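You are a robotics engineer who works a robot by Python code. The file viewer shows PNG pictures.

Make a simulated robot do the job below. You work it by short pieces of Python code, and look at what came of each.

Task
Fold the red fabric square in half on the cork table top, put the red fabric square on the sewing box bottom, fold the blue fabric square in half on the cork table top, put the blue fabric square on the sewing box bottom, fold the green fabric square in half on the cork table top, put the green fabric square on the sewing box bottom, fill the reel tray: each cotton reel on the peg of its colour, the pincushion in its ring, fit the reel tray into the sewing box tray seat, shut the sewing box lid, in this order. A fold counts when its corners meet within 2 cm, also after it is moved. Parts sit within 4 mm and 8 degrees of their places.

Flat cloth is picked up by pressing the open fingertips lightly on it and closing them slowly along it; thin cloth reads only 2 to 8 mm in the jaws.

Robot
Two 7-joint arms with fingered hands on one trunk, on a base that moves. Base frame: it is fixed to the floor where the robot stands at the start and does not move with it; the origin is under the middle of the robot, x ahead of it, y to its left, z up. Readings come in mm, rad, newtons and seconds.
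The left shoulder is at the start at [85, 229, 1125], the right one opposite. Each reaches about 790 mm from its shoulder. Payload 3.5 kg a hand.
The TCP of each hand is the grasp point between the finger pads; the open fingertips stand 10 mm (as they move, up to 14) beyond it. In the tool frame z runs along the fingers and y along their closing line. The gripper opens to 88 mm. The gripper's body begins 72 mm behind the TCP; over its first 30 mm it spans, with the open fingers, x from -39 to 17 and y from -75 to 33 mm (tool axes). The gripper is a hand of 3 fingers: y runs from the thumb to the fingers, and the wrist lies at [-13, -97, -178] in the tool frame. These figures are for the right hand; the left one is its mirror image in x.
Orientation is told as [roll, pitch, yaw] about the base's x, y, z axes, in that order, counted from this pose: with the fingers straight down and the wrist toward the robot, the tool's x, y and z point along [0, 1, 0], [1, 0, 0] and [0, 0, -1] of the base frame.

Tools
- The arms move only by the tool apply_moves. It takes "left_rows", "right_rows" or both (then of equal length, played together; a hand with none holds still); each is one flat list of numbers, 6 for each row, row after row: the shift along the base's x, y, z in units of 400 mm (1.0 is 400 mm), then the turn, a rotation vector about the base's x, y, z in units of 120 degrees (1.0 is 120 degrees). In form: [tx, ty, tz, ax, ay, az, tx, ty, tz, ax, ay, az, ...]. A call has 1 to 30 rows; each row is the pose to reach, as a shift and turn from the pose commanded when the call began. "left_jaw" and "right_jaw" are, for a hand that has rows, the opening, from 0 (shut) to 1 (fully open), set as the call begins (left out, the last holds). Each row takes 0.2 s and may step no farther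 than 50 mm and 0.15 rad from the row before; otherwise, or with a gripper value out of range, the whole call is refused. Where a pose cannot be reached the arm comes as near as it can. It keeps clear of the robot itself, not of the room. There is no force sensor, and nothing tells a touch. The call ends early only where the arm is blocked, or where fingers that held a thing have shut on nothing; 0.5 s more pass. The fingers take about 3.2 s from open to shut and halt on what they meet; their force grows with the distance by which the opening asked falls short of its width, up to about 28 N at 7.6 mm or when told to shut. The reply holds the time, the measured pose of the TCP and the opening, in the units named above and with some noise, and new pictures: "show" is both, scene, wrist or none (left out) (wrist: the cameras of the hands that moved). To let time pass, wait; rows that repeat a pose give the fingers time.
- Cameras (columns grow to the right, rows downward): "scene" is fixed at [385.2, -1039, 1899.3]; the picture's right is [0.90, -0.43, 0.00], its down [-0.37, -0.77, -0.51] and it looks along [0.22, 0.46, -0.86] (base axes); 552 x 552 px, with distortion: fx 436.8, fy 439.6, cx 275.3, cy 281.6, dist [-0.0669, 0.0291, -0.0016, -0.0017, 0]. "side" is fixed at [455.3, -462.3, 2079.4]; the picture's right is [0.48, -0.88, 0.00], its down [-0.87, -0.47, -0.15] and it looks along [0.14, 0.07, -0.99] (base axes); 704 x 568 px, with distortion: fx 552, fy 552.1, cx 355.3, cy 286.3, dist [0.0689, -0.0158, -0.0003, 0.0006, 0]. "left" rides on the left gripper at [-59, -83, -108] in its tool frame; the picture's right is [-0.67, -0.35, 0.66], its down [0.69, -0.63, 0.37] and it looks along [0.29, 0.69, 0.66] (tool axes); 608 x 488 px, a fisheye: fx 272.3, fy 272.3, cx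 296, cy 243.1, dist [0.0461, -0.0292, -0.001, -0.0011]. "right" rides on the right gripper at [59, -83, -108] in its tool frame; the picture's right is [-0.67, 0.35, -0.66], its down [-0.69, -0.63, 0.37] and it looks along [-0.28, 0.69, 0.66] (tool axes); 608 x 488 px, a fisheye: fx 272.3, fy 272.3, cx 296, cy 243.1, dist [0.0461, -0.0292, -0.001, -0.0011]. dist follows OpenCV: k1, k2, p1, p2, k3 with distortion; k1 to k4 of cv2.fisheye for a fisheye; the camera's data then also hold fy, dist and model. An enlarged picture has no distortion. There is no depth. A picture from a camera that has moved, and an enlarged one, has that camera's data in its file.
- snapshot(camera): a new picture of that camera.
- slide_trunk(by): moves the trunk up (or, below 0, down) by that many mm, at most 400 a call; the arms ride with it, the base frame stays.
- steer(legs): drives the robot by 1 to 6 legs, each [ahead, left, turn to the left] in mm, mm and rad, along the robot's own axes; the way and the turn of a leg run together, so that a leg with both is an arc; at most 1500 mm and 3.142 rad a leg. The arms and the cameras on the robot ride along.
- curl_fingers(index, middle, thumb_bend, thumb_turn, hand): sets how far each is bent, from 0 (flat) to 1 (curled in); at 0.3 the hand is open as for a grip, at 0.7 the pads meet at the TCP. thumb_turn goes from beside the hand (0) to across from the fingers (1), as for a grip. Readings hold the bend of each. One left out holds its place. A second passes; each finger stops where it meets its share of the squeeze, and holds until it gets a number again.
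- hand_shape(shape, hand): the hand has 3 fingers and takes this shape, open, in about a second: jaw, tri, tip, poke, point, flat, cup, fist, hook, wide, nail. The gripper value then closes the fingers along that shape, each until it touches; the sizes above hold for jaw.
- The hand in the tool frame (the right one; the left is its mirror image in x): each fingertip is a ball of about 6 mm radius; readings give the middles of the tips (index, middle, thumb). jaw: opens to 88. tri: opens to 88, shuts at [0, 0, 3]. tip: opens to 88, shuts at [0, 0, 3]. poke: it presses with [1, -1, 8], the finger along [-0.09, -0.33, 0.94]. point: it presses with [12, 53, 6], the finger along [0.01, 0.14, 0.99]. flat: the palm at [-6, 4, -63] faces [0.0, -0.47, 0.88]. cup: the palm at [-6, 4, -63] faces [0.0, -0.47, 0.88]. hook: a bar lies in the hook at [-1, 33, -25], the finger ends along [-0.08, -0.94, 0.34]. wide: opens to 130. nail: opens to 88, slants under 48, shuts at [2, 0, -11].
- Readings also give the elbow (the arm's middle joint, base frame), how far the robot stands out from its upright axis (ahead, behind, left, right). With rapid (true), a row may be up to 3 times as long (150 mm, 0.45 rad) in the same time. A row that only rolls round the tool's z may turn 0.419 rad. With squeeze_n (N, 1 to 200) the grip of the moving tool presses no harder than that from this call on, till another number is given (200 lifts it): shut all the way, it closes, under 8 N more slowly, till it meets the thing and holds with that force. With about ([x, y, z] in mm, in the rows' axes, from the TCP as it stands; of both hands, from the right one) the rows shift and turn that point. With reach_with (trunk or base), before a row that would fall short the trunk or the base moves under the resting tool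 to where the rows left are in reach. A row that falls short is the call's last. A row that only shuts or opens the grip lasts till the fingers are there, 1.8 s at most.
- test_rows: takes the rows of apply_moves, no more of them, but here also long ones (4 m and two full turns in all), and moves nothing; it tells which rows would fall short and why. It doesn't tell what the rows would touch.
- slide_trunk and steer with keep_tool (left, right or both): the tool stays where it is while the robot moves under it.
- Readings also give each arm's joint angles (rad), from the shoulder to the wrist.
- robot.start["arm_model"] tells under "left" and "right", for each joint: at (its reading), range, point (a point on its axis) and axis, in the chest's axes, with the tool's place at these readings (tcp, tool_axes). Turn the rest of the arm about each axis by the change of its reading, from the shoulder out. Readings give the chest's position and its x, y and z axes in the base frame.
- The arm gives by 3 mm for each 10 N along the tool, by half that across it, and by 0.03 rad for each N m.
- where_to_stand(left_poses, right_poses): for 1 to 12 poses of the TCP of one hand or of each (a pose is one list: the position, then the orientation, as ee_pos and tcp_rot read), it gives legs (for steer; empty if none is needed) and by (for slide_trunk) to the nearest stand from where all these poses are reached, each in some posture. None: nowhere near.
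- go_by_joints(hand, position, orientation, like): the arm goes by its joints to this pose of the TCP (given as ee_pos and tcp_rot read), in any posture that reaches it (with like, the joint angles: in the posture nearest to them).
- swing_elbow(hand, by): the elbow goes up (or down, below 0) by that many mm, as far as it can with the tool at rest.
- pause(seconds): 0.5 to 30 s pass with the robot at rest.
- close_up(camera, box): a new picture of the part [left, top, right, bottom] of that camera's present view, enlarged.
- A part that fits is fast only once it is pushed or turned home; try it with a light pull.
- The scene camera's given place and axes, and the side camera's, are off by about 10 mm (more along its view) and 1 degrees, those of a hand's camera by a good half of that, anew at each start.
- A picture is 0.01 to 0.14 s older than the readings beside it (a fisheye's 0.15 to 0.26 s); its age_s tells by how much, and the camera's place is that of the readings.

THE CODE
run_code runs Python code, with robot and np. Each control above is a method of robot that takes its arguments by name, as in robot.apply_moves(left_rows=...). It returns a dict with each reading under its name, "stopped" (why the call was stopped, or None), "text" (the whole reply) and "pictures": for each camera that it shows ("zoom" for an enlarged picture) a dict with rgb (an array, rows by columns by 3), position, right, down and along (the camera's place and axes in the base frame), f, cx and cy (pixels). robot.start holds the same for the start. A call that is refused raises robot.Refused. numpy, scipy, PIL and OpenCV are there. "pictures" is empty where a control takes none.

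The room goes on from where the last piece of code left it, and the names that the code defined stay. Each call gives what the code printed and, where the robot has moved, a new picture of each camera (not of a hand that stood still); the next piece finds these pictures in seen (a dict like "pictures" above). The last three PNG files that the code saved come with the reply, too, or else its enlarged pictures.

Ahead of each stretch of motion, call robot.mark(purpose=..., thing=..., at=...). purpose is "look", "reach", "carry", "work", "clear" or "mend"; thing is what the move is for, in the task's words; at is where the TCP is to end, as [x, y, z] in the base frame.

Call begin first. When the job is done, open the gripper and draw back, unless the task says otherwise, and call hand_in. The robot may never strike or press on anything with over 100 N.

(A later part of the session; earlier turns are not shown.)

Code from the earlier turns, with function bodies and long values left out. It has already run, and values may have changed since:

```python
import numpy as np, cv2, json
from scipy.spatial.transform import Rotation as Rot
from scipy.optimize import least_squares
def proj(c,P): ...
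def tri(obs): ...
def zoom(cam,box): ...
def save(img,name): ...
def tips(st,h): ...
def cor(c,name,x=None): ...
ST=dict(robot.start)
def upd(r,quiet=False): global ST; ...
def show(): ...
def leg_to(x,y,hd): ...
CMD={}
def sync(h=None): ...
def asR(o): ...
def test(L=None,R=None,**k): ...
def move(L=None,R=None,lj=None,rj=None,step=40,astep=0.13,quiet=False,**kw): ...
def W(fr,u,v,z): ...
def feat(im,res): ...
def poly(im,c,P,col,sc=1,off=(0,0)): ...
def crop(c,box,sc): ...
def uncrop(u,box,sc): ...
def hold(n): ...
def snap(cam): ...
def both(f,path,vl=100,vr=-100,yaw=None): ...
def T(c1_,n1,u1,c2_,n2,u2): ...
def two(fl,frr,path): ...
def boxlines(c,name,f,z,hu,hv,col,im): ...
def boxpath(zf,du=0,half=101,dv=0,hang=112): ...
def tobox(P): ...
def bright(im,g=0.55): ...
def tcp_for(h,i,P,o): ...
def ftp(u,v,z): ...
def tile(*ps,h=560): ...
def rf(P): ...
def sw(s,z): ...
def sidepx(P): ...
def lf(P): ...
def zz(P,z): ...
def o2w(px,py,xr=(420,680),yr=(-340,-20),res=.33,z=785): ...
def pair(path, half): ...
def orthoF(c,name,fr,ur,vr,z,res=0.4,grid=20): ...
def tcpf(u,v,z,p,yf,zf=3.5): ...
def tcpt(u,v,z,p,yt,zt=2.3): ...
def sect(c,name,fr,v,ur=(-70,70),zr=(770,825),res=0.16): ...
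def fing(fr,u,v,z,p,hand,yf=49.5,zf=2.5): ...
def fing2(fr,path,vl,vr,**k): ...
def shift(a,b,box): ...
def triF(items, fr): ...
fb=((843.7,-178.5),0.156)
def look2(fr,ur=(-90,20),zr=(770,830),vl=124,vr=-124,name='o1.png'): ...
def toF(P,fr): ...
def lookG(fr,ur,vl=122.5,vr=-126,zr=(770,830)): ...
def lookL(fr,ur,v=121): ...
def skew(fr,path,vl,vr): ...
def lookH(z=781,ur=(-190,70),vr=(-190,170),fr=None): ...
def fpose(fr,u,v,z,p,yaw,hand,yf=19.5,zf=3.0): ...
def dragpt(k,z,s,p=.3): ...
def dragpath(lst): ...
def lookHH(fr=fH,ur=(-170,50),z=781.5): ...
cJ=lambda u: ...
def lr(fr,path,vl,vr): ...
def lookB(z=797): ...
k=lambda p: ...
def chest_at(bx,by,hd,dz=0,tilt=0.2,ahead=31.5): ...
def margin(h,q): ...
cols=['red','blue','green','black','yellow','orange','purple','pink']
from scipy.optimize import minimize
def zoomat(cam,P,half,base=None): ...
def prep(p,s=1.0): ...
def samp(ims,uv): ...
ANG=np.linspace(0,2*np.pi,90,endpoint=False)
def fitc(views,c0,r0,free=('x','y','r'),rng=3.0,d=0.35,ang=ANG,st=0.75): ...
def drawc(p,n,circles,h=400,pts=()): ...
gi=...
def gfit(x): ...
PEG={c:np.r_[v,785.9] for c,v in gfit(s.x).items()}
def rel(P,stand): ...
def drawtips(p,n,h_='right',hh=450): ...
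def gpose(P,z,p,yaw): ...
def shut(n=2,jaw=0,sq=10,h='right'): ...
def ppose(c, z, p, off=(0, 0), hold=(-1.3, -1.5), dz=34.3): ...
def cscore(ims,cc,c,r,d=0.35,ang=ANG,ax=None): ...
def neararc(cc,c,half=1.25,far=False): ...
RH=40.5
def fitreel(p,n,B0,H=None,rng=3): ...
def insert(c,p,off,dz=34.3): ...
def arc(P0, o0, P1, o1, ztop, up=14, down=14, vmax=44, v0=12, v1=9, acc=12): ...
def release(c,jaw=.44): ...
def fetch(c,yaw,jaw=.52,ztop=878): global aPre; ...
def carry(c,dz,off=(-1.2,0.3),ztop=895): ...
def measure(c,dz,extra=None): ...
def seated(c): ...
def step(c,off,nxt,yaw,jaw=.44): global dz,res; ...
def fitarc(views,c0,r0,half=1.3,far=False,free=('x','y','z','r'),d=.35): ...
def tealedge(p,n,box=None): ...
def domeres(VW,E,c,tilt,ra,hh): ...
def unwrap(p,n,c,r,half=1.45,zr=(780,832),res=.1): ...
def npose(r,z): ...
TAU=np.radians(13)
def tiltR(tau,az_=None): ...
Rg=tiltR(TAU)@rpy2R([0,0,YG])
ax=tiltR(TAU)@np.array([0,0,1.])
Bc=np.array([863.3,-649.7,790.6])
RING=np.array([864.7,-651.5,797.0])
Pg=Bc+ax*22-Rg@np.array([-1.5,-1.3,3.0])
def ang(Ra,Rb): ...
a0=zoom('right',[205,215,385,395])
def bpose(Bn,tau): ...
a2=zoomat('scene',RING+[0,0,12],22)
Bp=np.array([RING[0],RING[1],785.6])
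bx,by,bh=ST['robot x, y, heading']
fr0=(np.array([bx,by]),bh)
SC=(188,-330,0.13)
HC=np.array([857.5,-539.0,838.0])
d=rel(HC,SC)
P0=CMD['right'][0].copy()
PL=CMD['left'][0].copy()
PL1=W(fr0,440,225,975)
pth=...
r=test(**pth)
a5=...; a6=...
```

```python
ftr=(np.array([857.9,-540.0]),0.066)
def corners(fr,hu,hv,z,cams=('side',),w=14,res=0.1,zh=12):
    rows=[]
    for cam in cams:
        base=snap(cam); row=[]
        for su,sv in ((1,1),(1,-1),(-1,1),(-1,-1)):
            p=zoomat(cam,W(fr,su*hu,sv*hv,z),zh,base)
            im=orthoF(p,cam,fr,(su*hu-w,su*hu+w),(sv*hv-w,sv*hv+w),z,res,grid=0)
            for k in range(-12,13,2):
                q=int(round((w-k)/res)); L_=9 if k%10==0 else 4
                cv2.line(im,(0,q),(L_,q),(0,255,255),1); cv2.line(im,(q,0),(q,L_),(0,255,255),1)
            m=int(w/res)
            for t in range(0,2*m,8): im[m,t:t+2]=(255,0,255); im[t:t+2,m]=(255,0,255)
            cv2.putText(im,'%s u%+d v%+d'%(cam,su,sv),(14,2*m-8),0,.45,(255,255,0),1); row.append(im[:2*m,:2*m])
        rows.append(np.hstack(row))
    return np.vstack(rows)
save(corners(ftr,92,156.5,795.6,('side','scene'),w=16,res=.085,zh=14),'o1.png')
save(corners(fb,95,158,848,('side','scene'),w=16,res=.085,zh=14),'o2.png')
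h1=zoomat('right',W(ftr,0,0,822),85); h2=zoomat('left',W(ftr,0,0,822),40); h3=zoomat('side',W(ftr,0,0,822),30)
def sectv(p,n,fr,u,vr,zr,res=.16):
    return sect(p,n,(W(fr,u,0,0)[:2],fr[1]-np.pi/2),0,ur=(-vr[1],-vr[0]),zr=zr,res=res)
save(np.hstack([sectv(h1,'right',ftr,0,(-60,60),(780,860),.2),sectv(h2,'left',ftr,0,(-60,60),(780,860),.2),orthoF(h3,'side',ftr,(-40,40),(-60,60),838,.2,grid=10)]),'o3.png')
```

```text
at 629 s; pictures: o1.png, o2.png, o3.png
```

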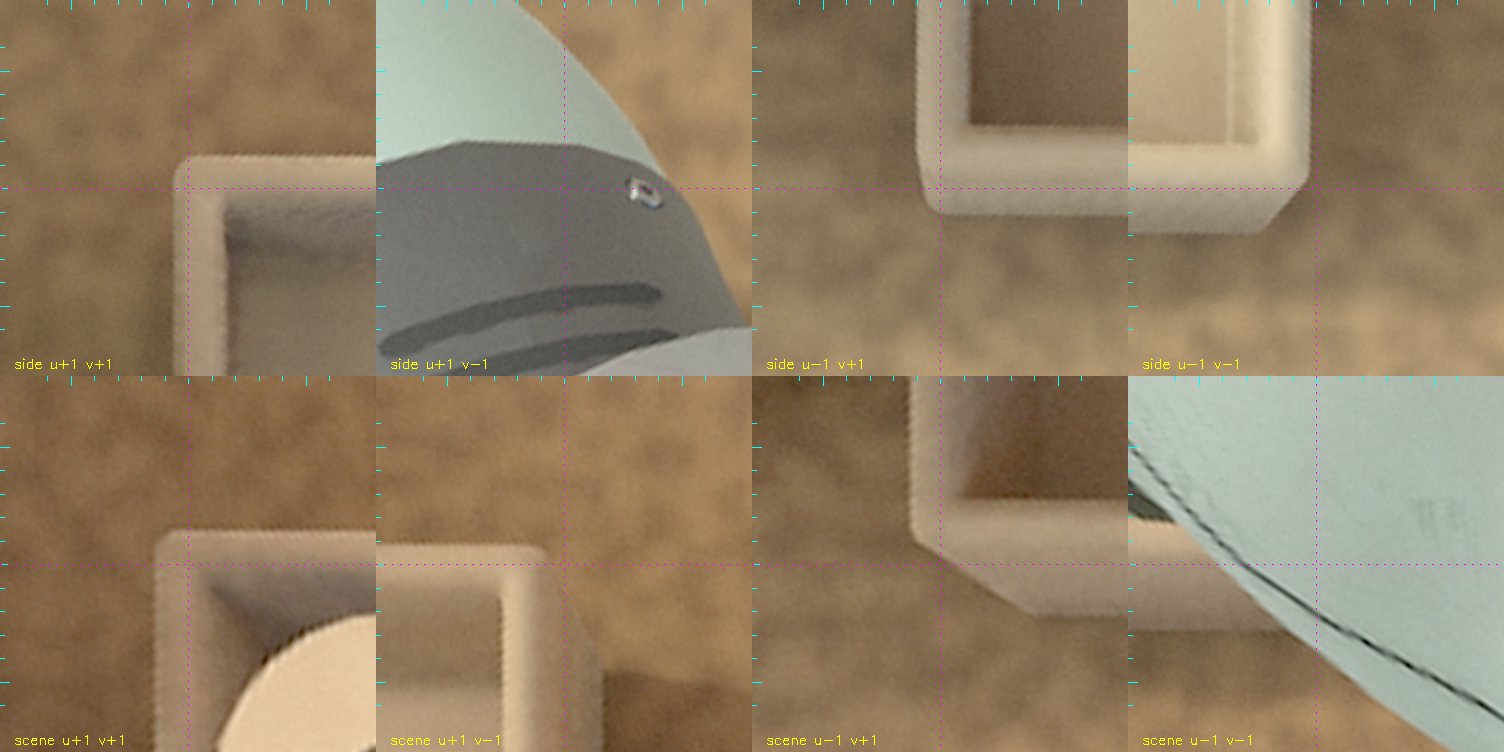

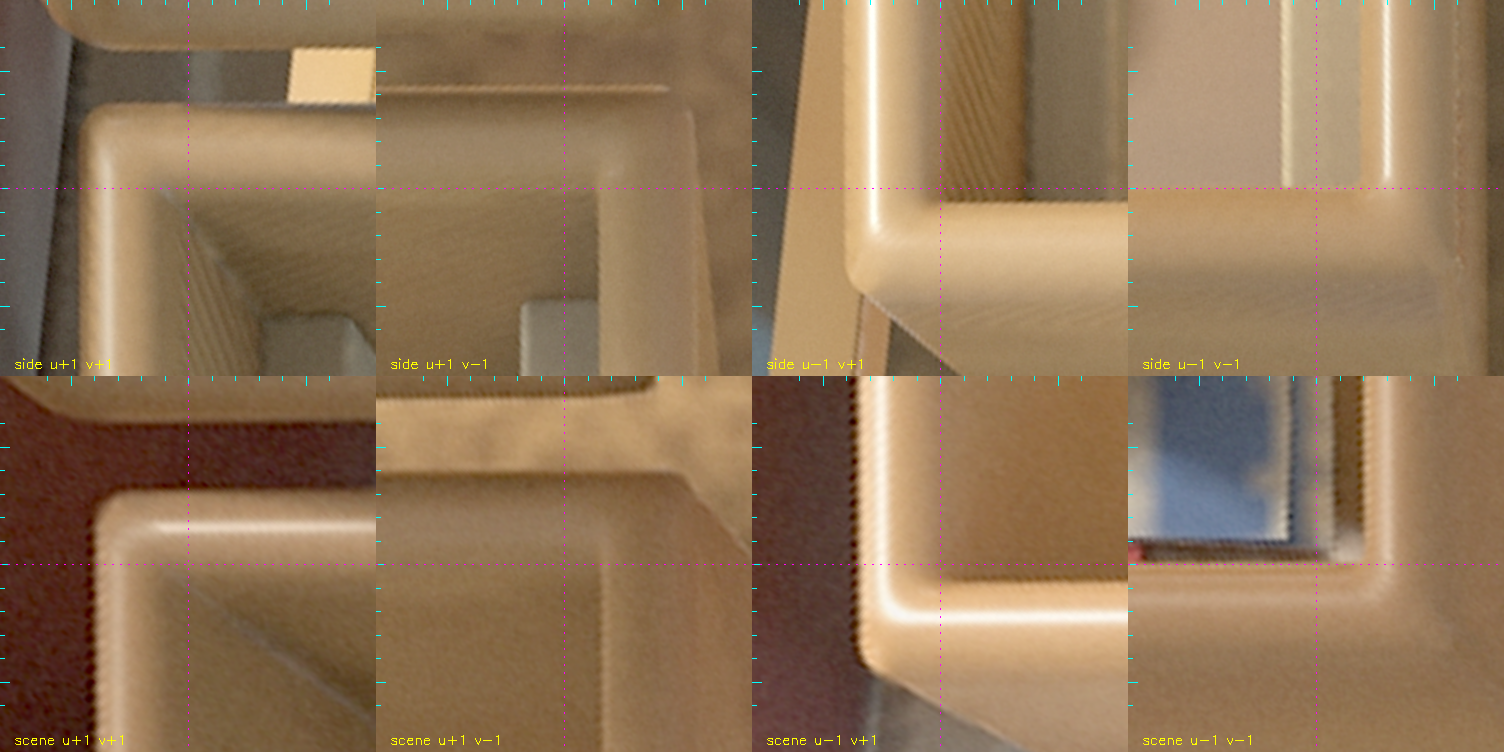

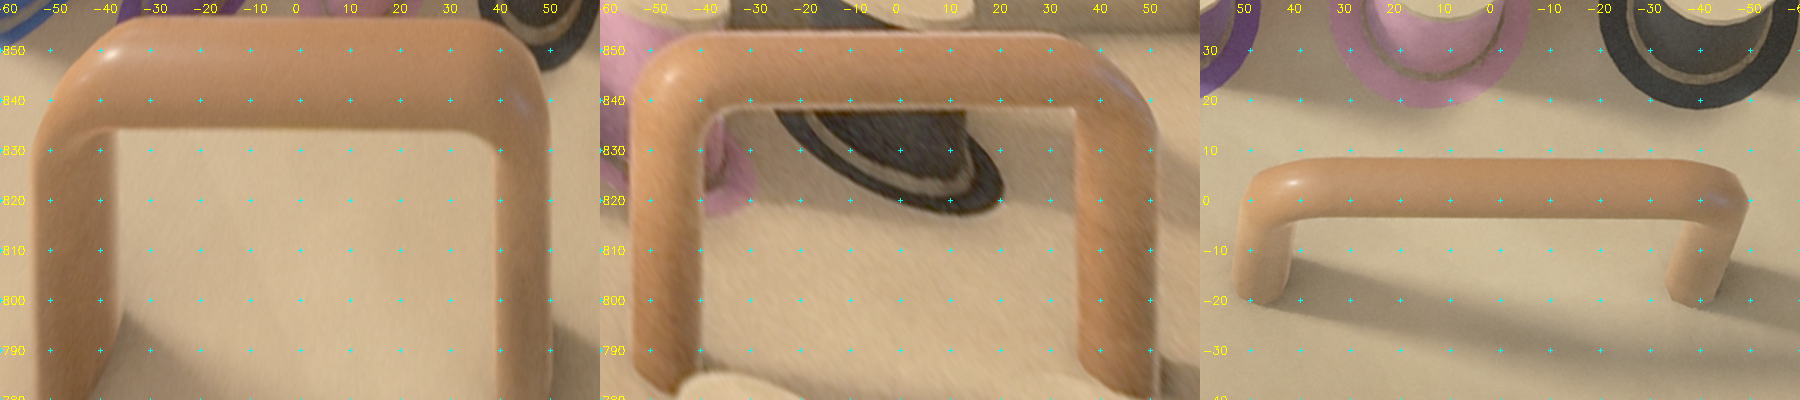

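```python
ftr=(np.array([859.0,-538.6]),0.0615); fb=(np.array([843.45,-180.15]),0.1603)
robot.mark(purpose="reach", thing="reel tray", at=[859.0,-538.0,844.5])
upd(robot.steer(legs=[leg_to(*SC)])); sync()
h1=zoomat('right',W(ftr,0,0,828),85); h2=zoomat('left',W(ftr,0,0,822),40); h3=zoomat('scene',W(ftr,0,0,822),30)
save(np.hstack([sectv(h1,'right',ftr,0,(-60,60),(780,860),.2),sectv(h2,'left',ftr,0,(-60,60),(780,860),.2),sectv(h3,'scene',ftr,0,(-60,60),(780,860),.2)]),'o3.png')
Pt=W(ftr,0,1,844.5); Pb=W(fb,0,1,844.5+43)
r=test(R=[(Pt,[0,0,ftr[1]],45),(Pt+[-50,0,85],[0,0,ftr[1]],45),(Pb+[-40,-20,45],[0,0,fb[1]],45),(Pb+[0,0,42],None,45),(Pb,None,45)])
```

```text
left [595.1, -52.6, 975.2] [0.0, 0.201, 0.127] open 19.9 q [ 1.87  1.53 -1.5   2.32  1.83 -1.47  1.68] el [358.0, 178.0, 1210.0] tips [[-4.7, 15.5, 3.5], [9.1, 15.6, 2.7], [0.4, -17.2, 1.5]]
right [857.2, -541.5, 884.7] [-0.002, -0.002, 0.07] open 55.7 q [ 1.18  1.15 -0.92  1.6   1.34 -1.32  1.21] el [539.0, -747.0, 1065.0] tips [[6.0, 34.1, 3.5], [-9.5, 33.2, 3.1], [0.3, -35.3, 2.2]]
t 631.1 base [189.2, -330.3, 0.134] chest [222.7, -327.5, 1103.4] [ 0.97  0.13 -0.2 ] [-183.0, 272.0]
14 rows: every row is in reach
right fingertips at the last pose, as now bent (base frame): [[876.0, -168.0, 884.0], [879.0, -183.0, 884.0], [809.0, -185.0, 885.0]]
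at 631 s; pictures: scene, right, left, side, o3.png
```

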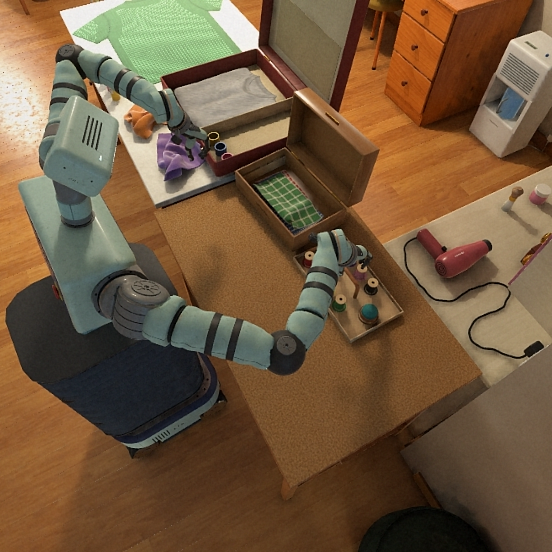

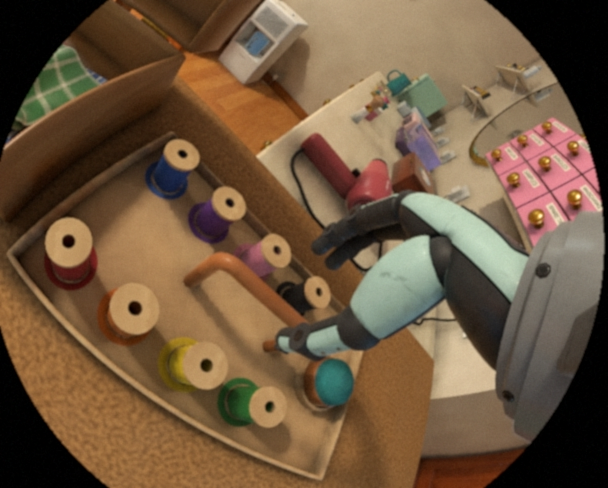

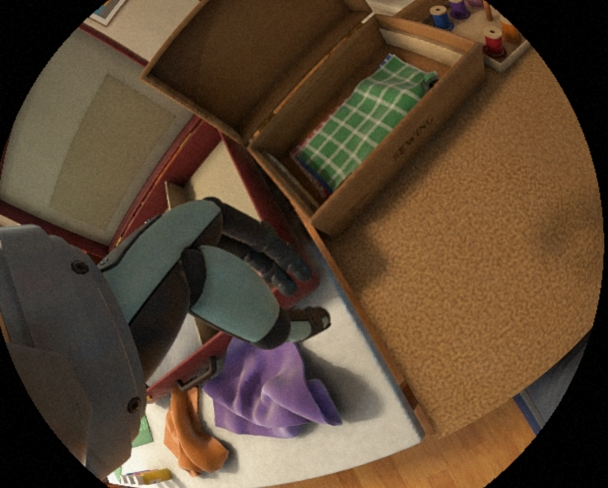

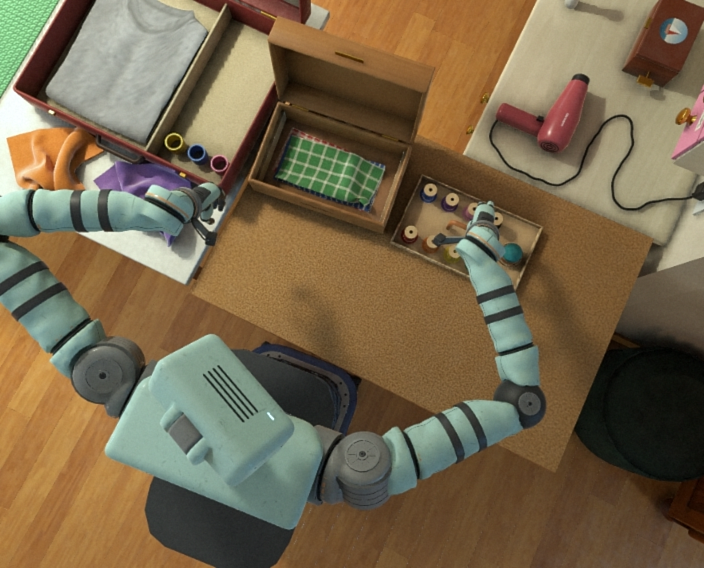

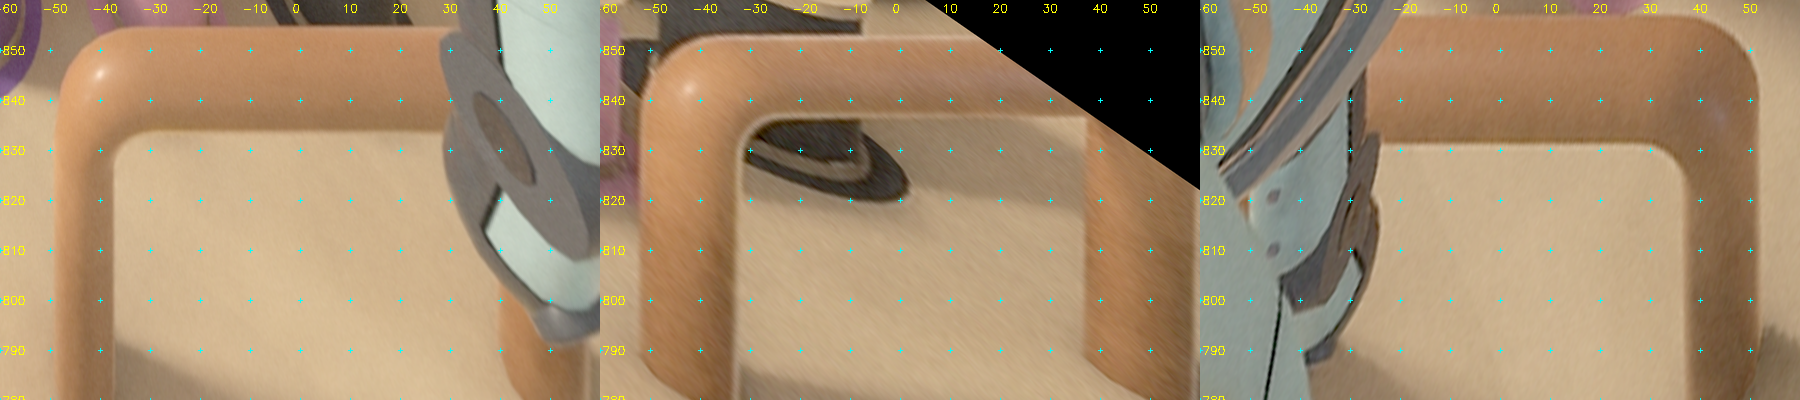

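```python
oT=[0,0,ftr[1]]; Pt=W(ftr,0.5,1.2,845.0)
move(R=[(Pt+[0,0,16],oT,12),(Pt,oT,5.5)],rj=.3,quiet=True)
shut(1,0,200)
a0=zoom('right',[215,215,385,385]); gT=np.array(ST['right_ee_pos'])
robot.mark(purpose="carry", thing="reel tray", at=[float(x) for x in W(fb,0.5,1.2,888)])
move(R=[(Pt+[0,0,6],oT,3),(Pt+[-2,0,24],oT,6)],quiet=True)
print(ST['right_opening'],ST['right_fingertips'],ST['right_tcp_rot'])
a1=zoom('right',[215,215,385,385]); a2=zoom('scene',[280,215,410,345])
save(tile(a0,a1,a2),'o1.png')
```

```text
right err [ 0.37  0.07 -0.2 ] ang 0.002
MSG ["right joints allow a turn about the tool's z of: [1.571, -1.571]"]
opening 0.4 [[4.3, 1.8, 1.5], [-9.8, -1.2, 1.2], [-1.0, 0.1, -0.5]] t 635.3
right err [ 0.27 -0.53 -0.5 ] ang 0.002
MSG ["right joints allow a turn about the tool's z of: [1.396, -1.745]"]
0.0 [[4.6, 2.8, 3.3], [-9.8, -1.2, 1.2], [-1.0, 0.1, -0.5]] [-0.002, 0.0, 0.061]
at 638 s; pictures: scene, right, side, o1.png
```

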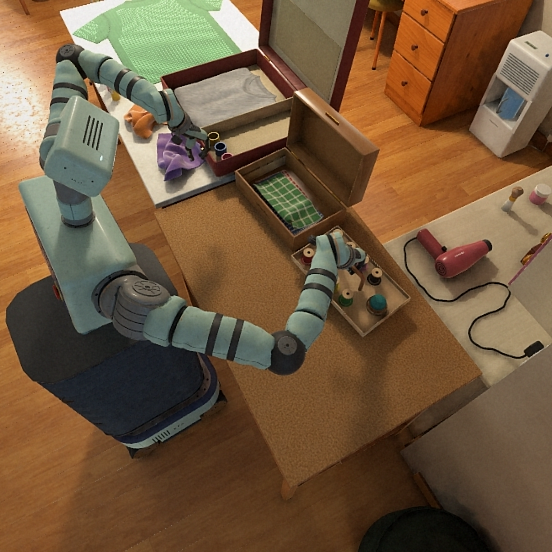

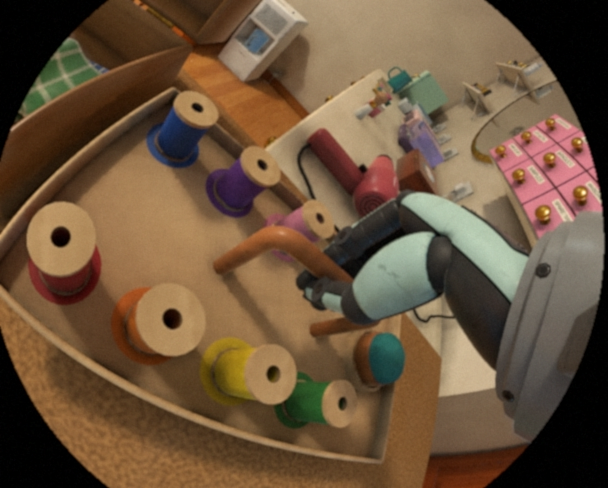

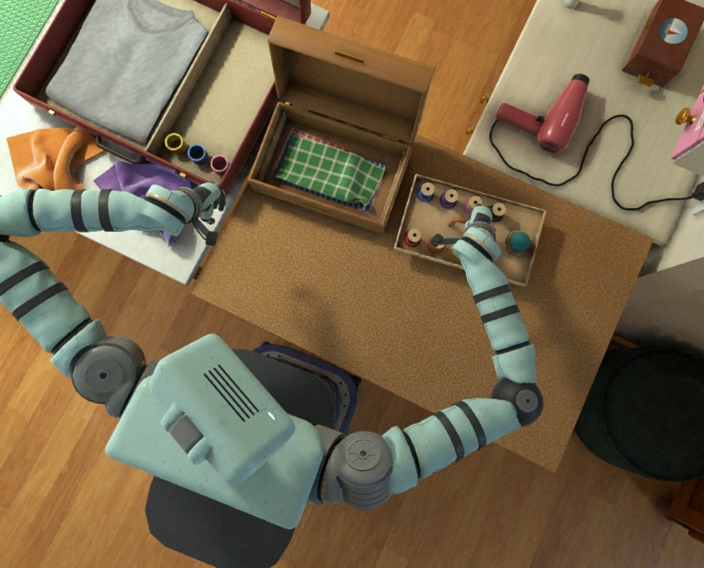

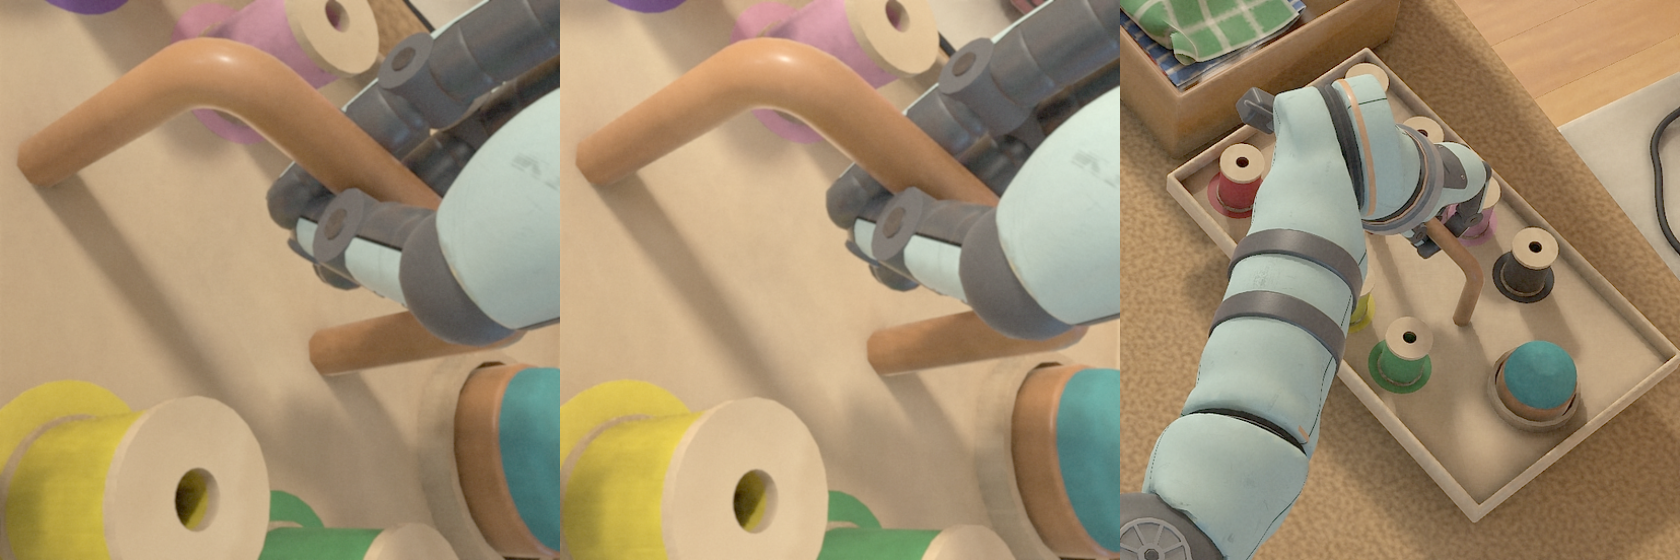

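```python
HU,HV,HZ=92.8,157.0,16.4
CM=np.array([[HU,HV,HZ],[HU,-HV,HZ],[-HU,-HV,HZ],[-HU,HV,HZ]])
sS=snap('side'); sC=snap('scene')
Pc=np.array([tri([(cor(sS,'side'),u_),(cor(sC,'scene'),v_)])[0] for u_,v_ in zip([(416,174),(547,209),(527,285),(394,248)],[(337,226),(411,298),(363,336),(291,258)])])
print(np.round(Pc,1))
def kabsch(A,Bq):
    ca,cb=A.mean(0),Bq.mean(0); R_,_=Rot.align_vectors(Bq-cb,A-ca); return cb-R_.apply(ca),R_
t0,R0=kabsch(CM,Pc); x0=np.r_[t0,R0.as_euler('xyz')]; print(np.round(x0,3))
# tray model: origin under the middle of its bottom
PM={c:np.r_[toF(PEG[c]+[0.6,-1.2,0],ftr)[:2],6.7] for c in cols}; print(PM)
PMs={c:np.array([56.0*gi[c][0],11.3+56.0*gi[c][1],6.7]) for c in cols}
def edges():
    L=[]  # points, normals (in the tray's frame), weight
    tt=np.linspace(-.96,.96,40)
    for su in (1,-1): L.append(('u%+d'%su,np.c_[np.full(40,su*HU),tt*HV,np.full(40,HZ-.6)],np.tile([su,0,0.],(40,1))))
    for sv in (1,-1): L.append(('v%+d'%sv,np.c_[tt*HU,np.full(40,sv*HV),np.full(40,HZ-.6)],np.tile([0,sv,0.],(40,1))))
    e=np.c_[np.cos(ANG),np.sin(ANG),0*ANG][::2]
    for c in cols: L.append(('d'+c,PMs[c]+21*e,e))
    return L
EDG=edges()
def drawtray(p,n,x,h=620):
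    im=np.ascontiguousarray(bright(p['rgb']).astype(np.uint8)); cc=cor(p,n); R_=Rot.from_euler('xyz',x[3:6])
    for nm,P,N in EDG:
        for q in proj(cc,R_.apply(P)+x[:3]):
            if np.all(np.abs(q)<3000): cv2.circle(im,(int(round(q[0])),int(round(q[1]))),1,(0,255,255),-1)
    return cv2.resize(im,(int(im.shape[1]*h/im.shape[0]),h))
def trayfit(views,x0,ds=(2.5,1.2,.6,.35)):
    V_=[(prep(p),cor(p,n)) for p,n in views]; sc=np.array([1,1,1,1/120,1/120,1/120])
    def f(y_,d):
        x=x0+y_*sc; R_=Rot.from_euler('xyz',x[3:6]); tot=0
        for ims,cc in V_:
            Ps=[];Ns=[];H_,W_=ims[0].shape
            for nm,P,N in EDG:
                Pw=R_.apply(P)+x[:3]; Nw=R_.apply(N)
                if nm[0] in 'uv':
                    if np.mean((cc['position']-Pw)@Nw[0])>0: Pw=Pw-Nw*4.3   # facing the camera: the inner edge is the outline
                Ps.append(Pw); Ns.append(Nw)
            Pw=np.vstack(Ps); Nw=np.vstack(Ns); ua=proj(cc,Pw-d*Nw); ub=proj(cc,Pw+d*Nw)
            ok=(ua[:,0]>1)&(ua[:,0]<W_-2)&(ua[:,1]>1)&(ua[:,1]<H_-2)
            tot+=np.sum(ok*np.sqrt(np.linalg.norm(samp(ims,ua)-samp(ims,ub),axis=1)+1e-4))/len(Pw)
        return -tot/len(V_)
    y_=np.zeros(6)
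    for d in ds:
        y_=minimize(f,y_,args=(d,),method='Nelder-Mead',options=dict(initial_simplex=np.vstack([y_,y_+d*1.2*np.eye(6)]),xatol=.03,fatol=1e-4,maxfev=700)).x
    return x0+y_*sc,-f(y_,ds[-1])
zs=zoomat('side',x0[:3],88,sS); zc=zoomat('scene',x0[:3],72,sC)
xT,s_=trayfit([(zs,'side'),(zc,'scene')],x0); print(np.round(xT,4),s_)
hR=snap('right'); xH,s_=trayfit([(hR,'right')],xT); print('hand cam',np.round(xH,4),s_)
save(np.hstack([drawtray(zs,'side',xT),drawtray(zc,'scene',xT)]),'o1.png'); save(drawtray(hR,'right',xT,760),'o2.png')
```

```text
[[ 917.8 -367.2  837.9]
 [ 986.8 -672.8  832. ]
 [ 806.2 -712.   825.4]
 [ 741.  -404.4  822.5]]
[ 863.9  -538.82  813.06    0.01   -0.06    0.21]
{'red': array([-56.9, 121.6,   6.7]), 'blue': array([ 55.1, 122.3,   6.7]), 'green': array([-55.9, -46.4,   6.7]), 'black': array([ 56.2, -45.7,   6.7]), 'yellow': array([-56.2,   9.6,   6.7]), 'orange': array([-56.6,  65.6,   6.7]), 'purple': array([55.5, 66.3,  6.7]), 'pink': array([55.8, 10.3,  6.7])}
[ 862.11 -539.31  818.23    0.01   -0.01    0.21] 0.38194655731933536
hand cam [ 862.77 -539.39  818.94    0.03   -0.02    0.21] 0.31939451430695237
at 638 s; pictures: o1.png, o2.png
```

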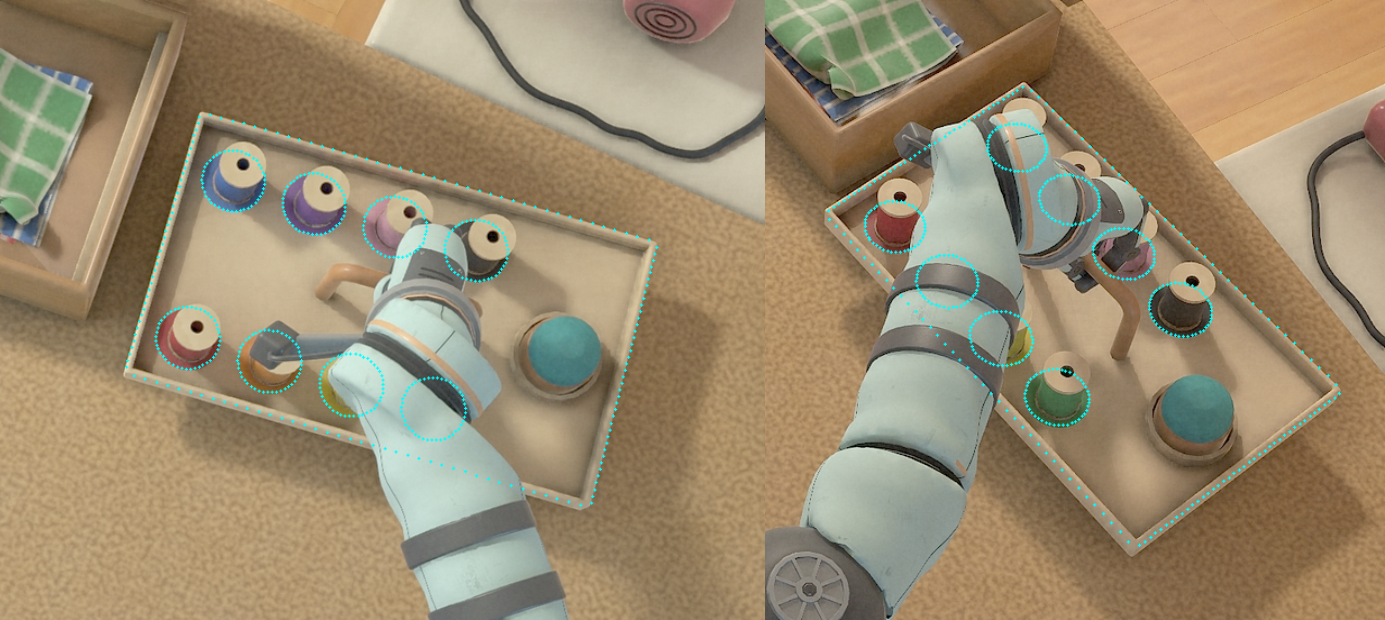

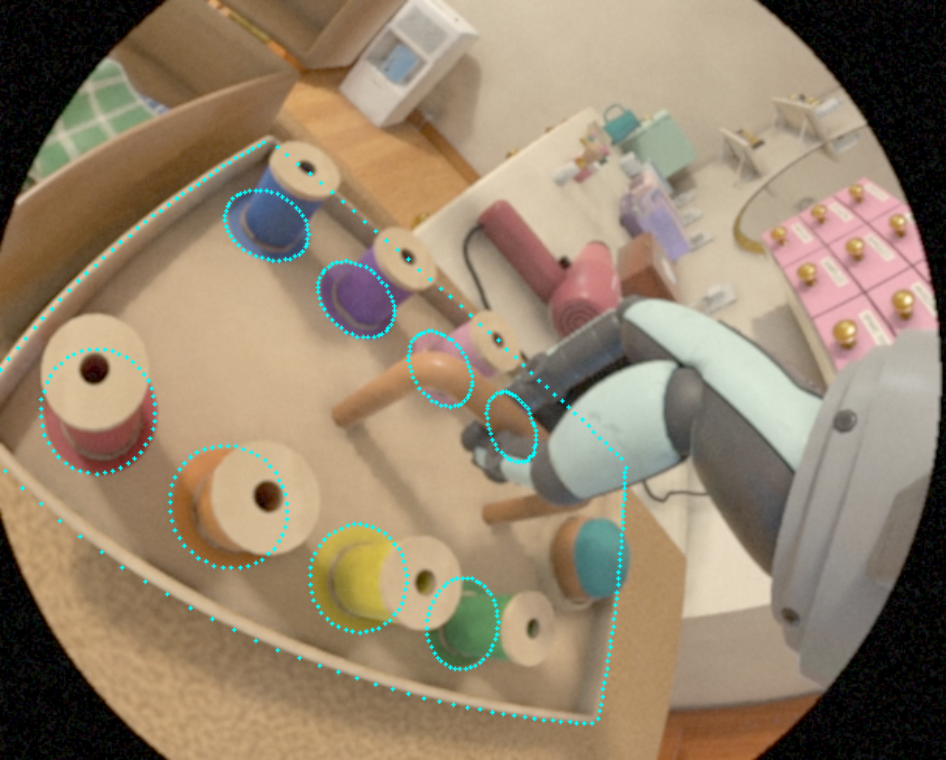

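```python
np.set_printoptions(precision=3,suppress=True)
def holeobs(x,cams=('side','scene','right','left')):
    R_=Rot.from_euler('xyz',x[3:6]); obs=[]
    for cam in cams:
        base=snap(cam); cb_=cor(base,cam)
        for c in cols:
            T0=R_.apply(PMs[c]+[0,0,RH])+x[:3]; uv=proj(cb_,T0[None])[0]; H_,W_=base['rgb'].shape[:2]
            if not(12<uv[0]<W_-12 and 12<uv[1]<H_-12): continue
            if cam in('left','right') and np.hypot(uv[0]-296,uv[1]-243)>290: continue
            p=zoomat(cam,T0,{'side':14,'scene':12,'right':38,'left':22}[cam],base)
            t,_,s1=fitc([(p,cam)],T0,4.5,free=('x','y'),rng=3.6,d=.3,st=.45)
            cc=cor(p,cam); ims=prep(p); e=np.c_[np.cos(ANG),np.sin(ANG),0*ANG]
            ring_=np.exp(samp(ims,proj(cc,t+9*e))); hole=np.exp(samp(ims,proj(cc,t+2*e)))
            woodok=ring_.std(0).max()<9 and ring_.mean(0)[0]>ring_.mean(0)[2]*1.25 and hole.mean()<.75*ring_.mean()
            if s1>.55 and woodok: obs.append((cam,c,cc['position'],(t-cc['position'])/np.linalg.norm(t-cc['position'])))
    return obs
def holefit(obs,x0):
    def f(y_):
        R_=Rot.from_euler('xyz',y_[3:6]); off=y_[6:22].reshape(8,2); camo=dict(zip(('side','scene','right','left'),y_[22:].reshape(4,3))); r=[]
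        for cam,c,o,d in obs:
            P=R_.apply(PMs[c]+np.r_[off[cols.index(c)],RH])+y_[:3]+camo[cam]; r+=list(np.cross(d,P-o)/.25)
        return np.r_[r,y_[6:22]/.6,y_[22:28]/.3,y_[28:]/1.0]
    s=least_squares(f,np.r_[x0,np.zeros(28)],x_scale=np.r_[1,1,1,.01,.01,.01,np.ones(28)],loss='soft_l1')
    return s.x[:6],s.x[6:22].reshape(8,2),s.x[22:].reshape(4,3),np.std(s.fun[:3*len(obs)])*.25
obs=holeobs(xT,('side','scene','right')); print([(o[0],o[1]) for o in obs])
xT2,offs,camo,rs=holefit(obs,xT); print(xT2,rs); print(camo)
```

```text
[('side', 'red'), ('side', 'blue'), ('side', 'black'), ('side', 'purple'), ('scene', 'red'), ('scene', 'black'), ('right', 'red'), ('right', 'blue'), ('right', 'yellow'), ('right', 'orange'), ('right', 'purple'), ('right', 'pink')]
[ 861.464 -541.266  816.814    0.015   -0.013    0.208] 0.04227261482180959
[[-0.078 -0.082 -0.006]
 [ 0.023  0.112  0.04 ]
 [ 0.734 -0.295 -0.406]
 [ 0.     0.     0.   ]]
at 638 s; pictures: 1289_zoom.png, 1290_zoom.png, 1291_zoom.png
```

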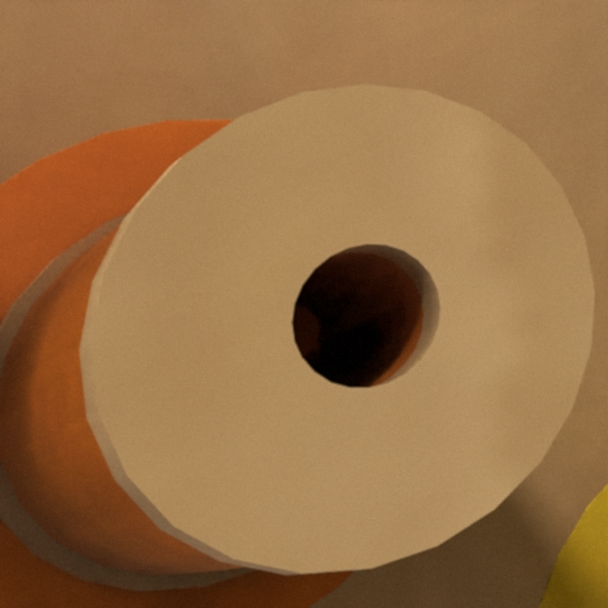

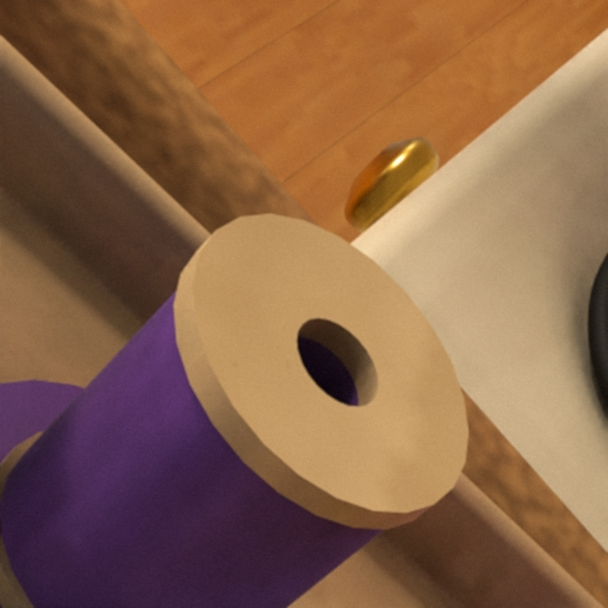

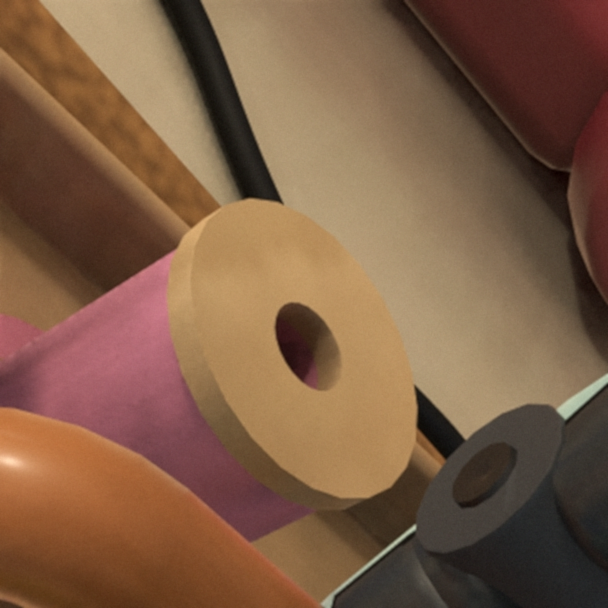

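```python
xT3=np.array([861.8,-540.2,817.3,0.015,-0.013,0.208])
def setgrip(x):
    global GR,Gt
    Rt=Rot.from_euler('xyz',x[3:6]).as_matrix(); GR=Rt.T@CMD['right'][1]; Gt=Rt.T@(CMD['right'][0]-x[:3])
def tpose(u,v,z,dyaw=0.0):
    Rt=Rot.from_euler('z',fb[1]+dyaw).as_matrix(); return W(fb,u,v,z)+Rt@Gt,Rt@GR
setgrip(xT3); print(Gt)
pth=[(*tpose(-39,-358,830,.04),7),(*tpose(-39,-355,856,.02),13),(*tpose(-38,-338,868,.005),17),(*tpose(-36,-300,872),20),(*tpose(-26,-70,872),29),(*tpose(-14,-22,869),22),(*tpose(-4,-4,863),12),(*tpose(0,0,856),5)]
r=test(R=pth+[(*tpose(0,0,820),20)])
if 'every row' in r['text']:
    move(R=pth,quiet=True); print(ST['right_fingertips'])
    x0=np.r_[W(fb,0,0,856),0,0,fb[1]]
    obs=holeobs(x0); print([(o[0],o[1]) for o in obs])
    xT2,offs,camo,rs=holefit(obs,x0); print(tobox(xT2[:3]),xT2[3:5],xT2[5]-fb[1],rs); print(camo)
    save(corners(fb,HU,HV,856+HZ,('side','scene'),w=16,res=.085,zh=14),'o1.png')
```

```text
[-3.024  4.447 51.683]
26 rows: every row is in reach
right fingertips at the last pose, as now bent (base frame): [[842.0, -171.0, 869.0], [839.0, -186.0, 871.0], [840.0, -177.0, 873.0]]
Traceback (most recent call last):
  File "code260", line 12, in <module>
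    move(R=pth,quiet=True); print(ST['right_fingertips'])
    ~~~~^^^^^^^^^^^^^^^^^^
  File "code14", line 47, in move
    print(h,'err',np.array(ST[h+'_ee_pos'])-CMD[h][0],'ang %.3f'%ang(rpy2R(ST[h+'_tcp_rot']),CMD[h][1]))
                                                                     ~~~~~^^^^^^^^^^^^^^^^^^
  File "code5", line 3, in rpy2R
    def rpy2R(rpy): return Rot.from_euler('xyz',rpy).as_matrix()@R0
                           ~~~~~~~~~~~~~~~~~~~~~~~~~~~~~~~~~~~~~^~~
ValueError: matmul: Input operand 1 does not have enough dimensions (has 0, gufunc core with signature (n?,k),(k,m?)->(n?,m?) requires 1)
at 644 s; pictures: scene, right, side
```

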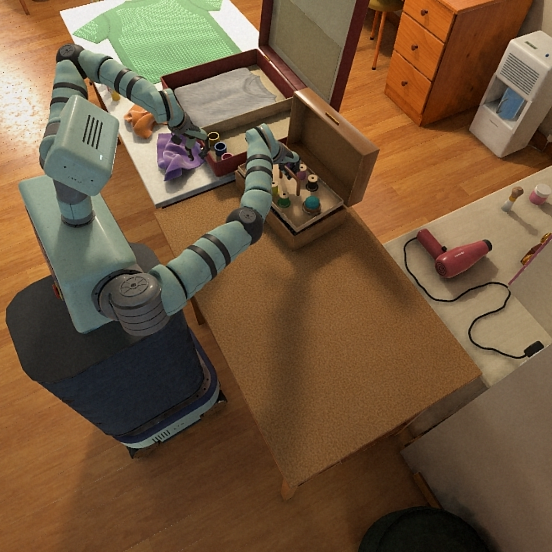

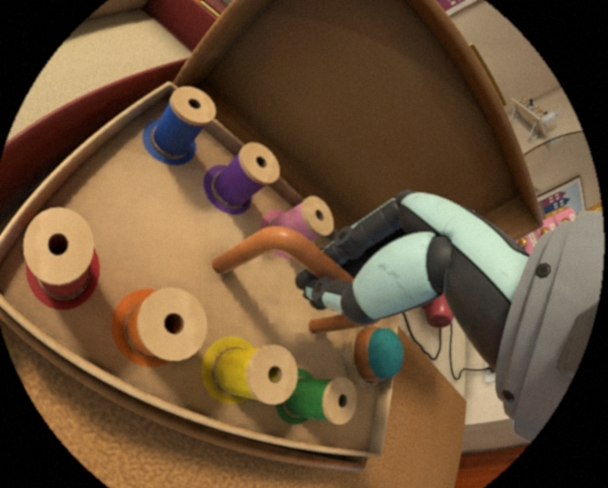

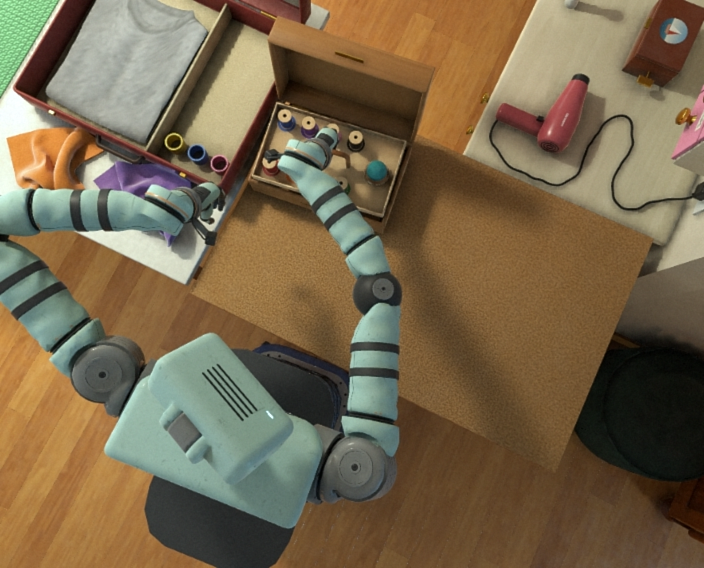

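```python
R0=np.array([[0,1,0],[1,0,0],[0,0,-1.]])
import inspect
show()
print(CMD)
```

```text
left [595.5, -51.8, 974.8] [0.0, 0.201, 0.127] open 19.9 q [ 1.87  1.53 -1.5   2.32  1.83 -1.48  1.68] el [358.0, 178.0, 1211.0] tips [[-4.7, 15.5, 3.5], [9.1, 15.6, 2.7], [0.4, -17.2, 1.5]]
right [839.8, -176.6, 907.8] [-0.017, 0.012, 0.014] open 0.0 q [ 1.69  0.15 -1.1   0.82  1.25 -1.61  1.62] el [588.0, -433.0, 1082.0] tips [[4.5, 2.7, 3.4], [-9.5, -1.0, 1.2], [-1.0, 0.1, -0.5]]
t 643.7 base [189.2, -330.4, 0.134] chest [223.6, -325.9, 1103.3] [ 0.972  0.128 -0.198] [-183.0, 272.0]
{'left': (array([595.1, -52.6, 975.2]), array([[-0.127,  0.972, -0.198],
       [ 0.992,  0.124, -0.025],
       [ 0.   , -0.2  , -0.98 ]])), 'right': (array([ 839.755, -176.243,  907.683]), array([[-0.014,  1.   , -0.01 ],
       [ 1.   ,  0.014, -0.017],
       [-0.017, -0.011, -1.   ]]))}
at 644 s; pictures: none, as the robot has not moved
```

```python
x0=np.r_[W(fb,0,0,856),0,0,fb[1]]
obs=holeobs(x0); print([(o[0],o[1]) for o in obs])
xT2,offs,camo,rs=holefit(obs,x0)
print(np.round(xT2,4),rs); print('uv',toF(xT2[:3],fb),'dyaw',xT2[5]-fb[1])
views=[(zoomat(c,W(fb,0,0,865),{'side':75,'scene':62}[c]),c) for c in ('side','scene')]
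xT3,sc=trayfit(views,x0); print(np.round(xT3,4),sc,toF(xT3[:3],fb),xT3[5]-fb[1])
save(corners(fb,HU,HV,856+HZ,('side','scene'),w=16,res=.085,zh=14),'o1.png')
save(tile(views[0][0],views[1][0],h=750),'o2.png')
save(tile(snap('right'),snap('left'),h=600),'o3.png')
```

```text
[('side', 'blue'), ('side', 'black'), ('side', 'purple'), ('scene', 'black'), ('right', 'red'), ('right', 'blue'), ('right', 'yellow'), ('right', 'orange'), ('right', 'purple'), ('right', 'pink'), ('left', 'red'), ('left', 'blue'), ('left', 'black'), ('left', 'yellow'), ('left', 'orange'), ('left', 'purple')]
[ 843.933 -179.735  855.681    0.02    -0.014    0.197] 0.08648697153061372
uv [  0.5   0.3 855.7] dyaw 0.03711675186888175
[ 845.42  -178.704  855.425   -0.015   -0.015    0.189] 0.39950766476532745 [  2.2   1.1 855.4] 0.028566756114063535
at 644 s; pictures: o1.png, o2.png, o3.png
```

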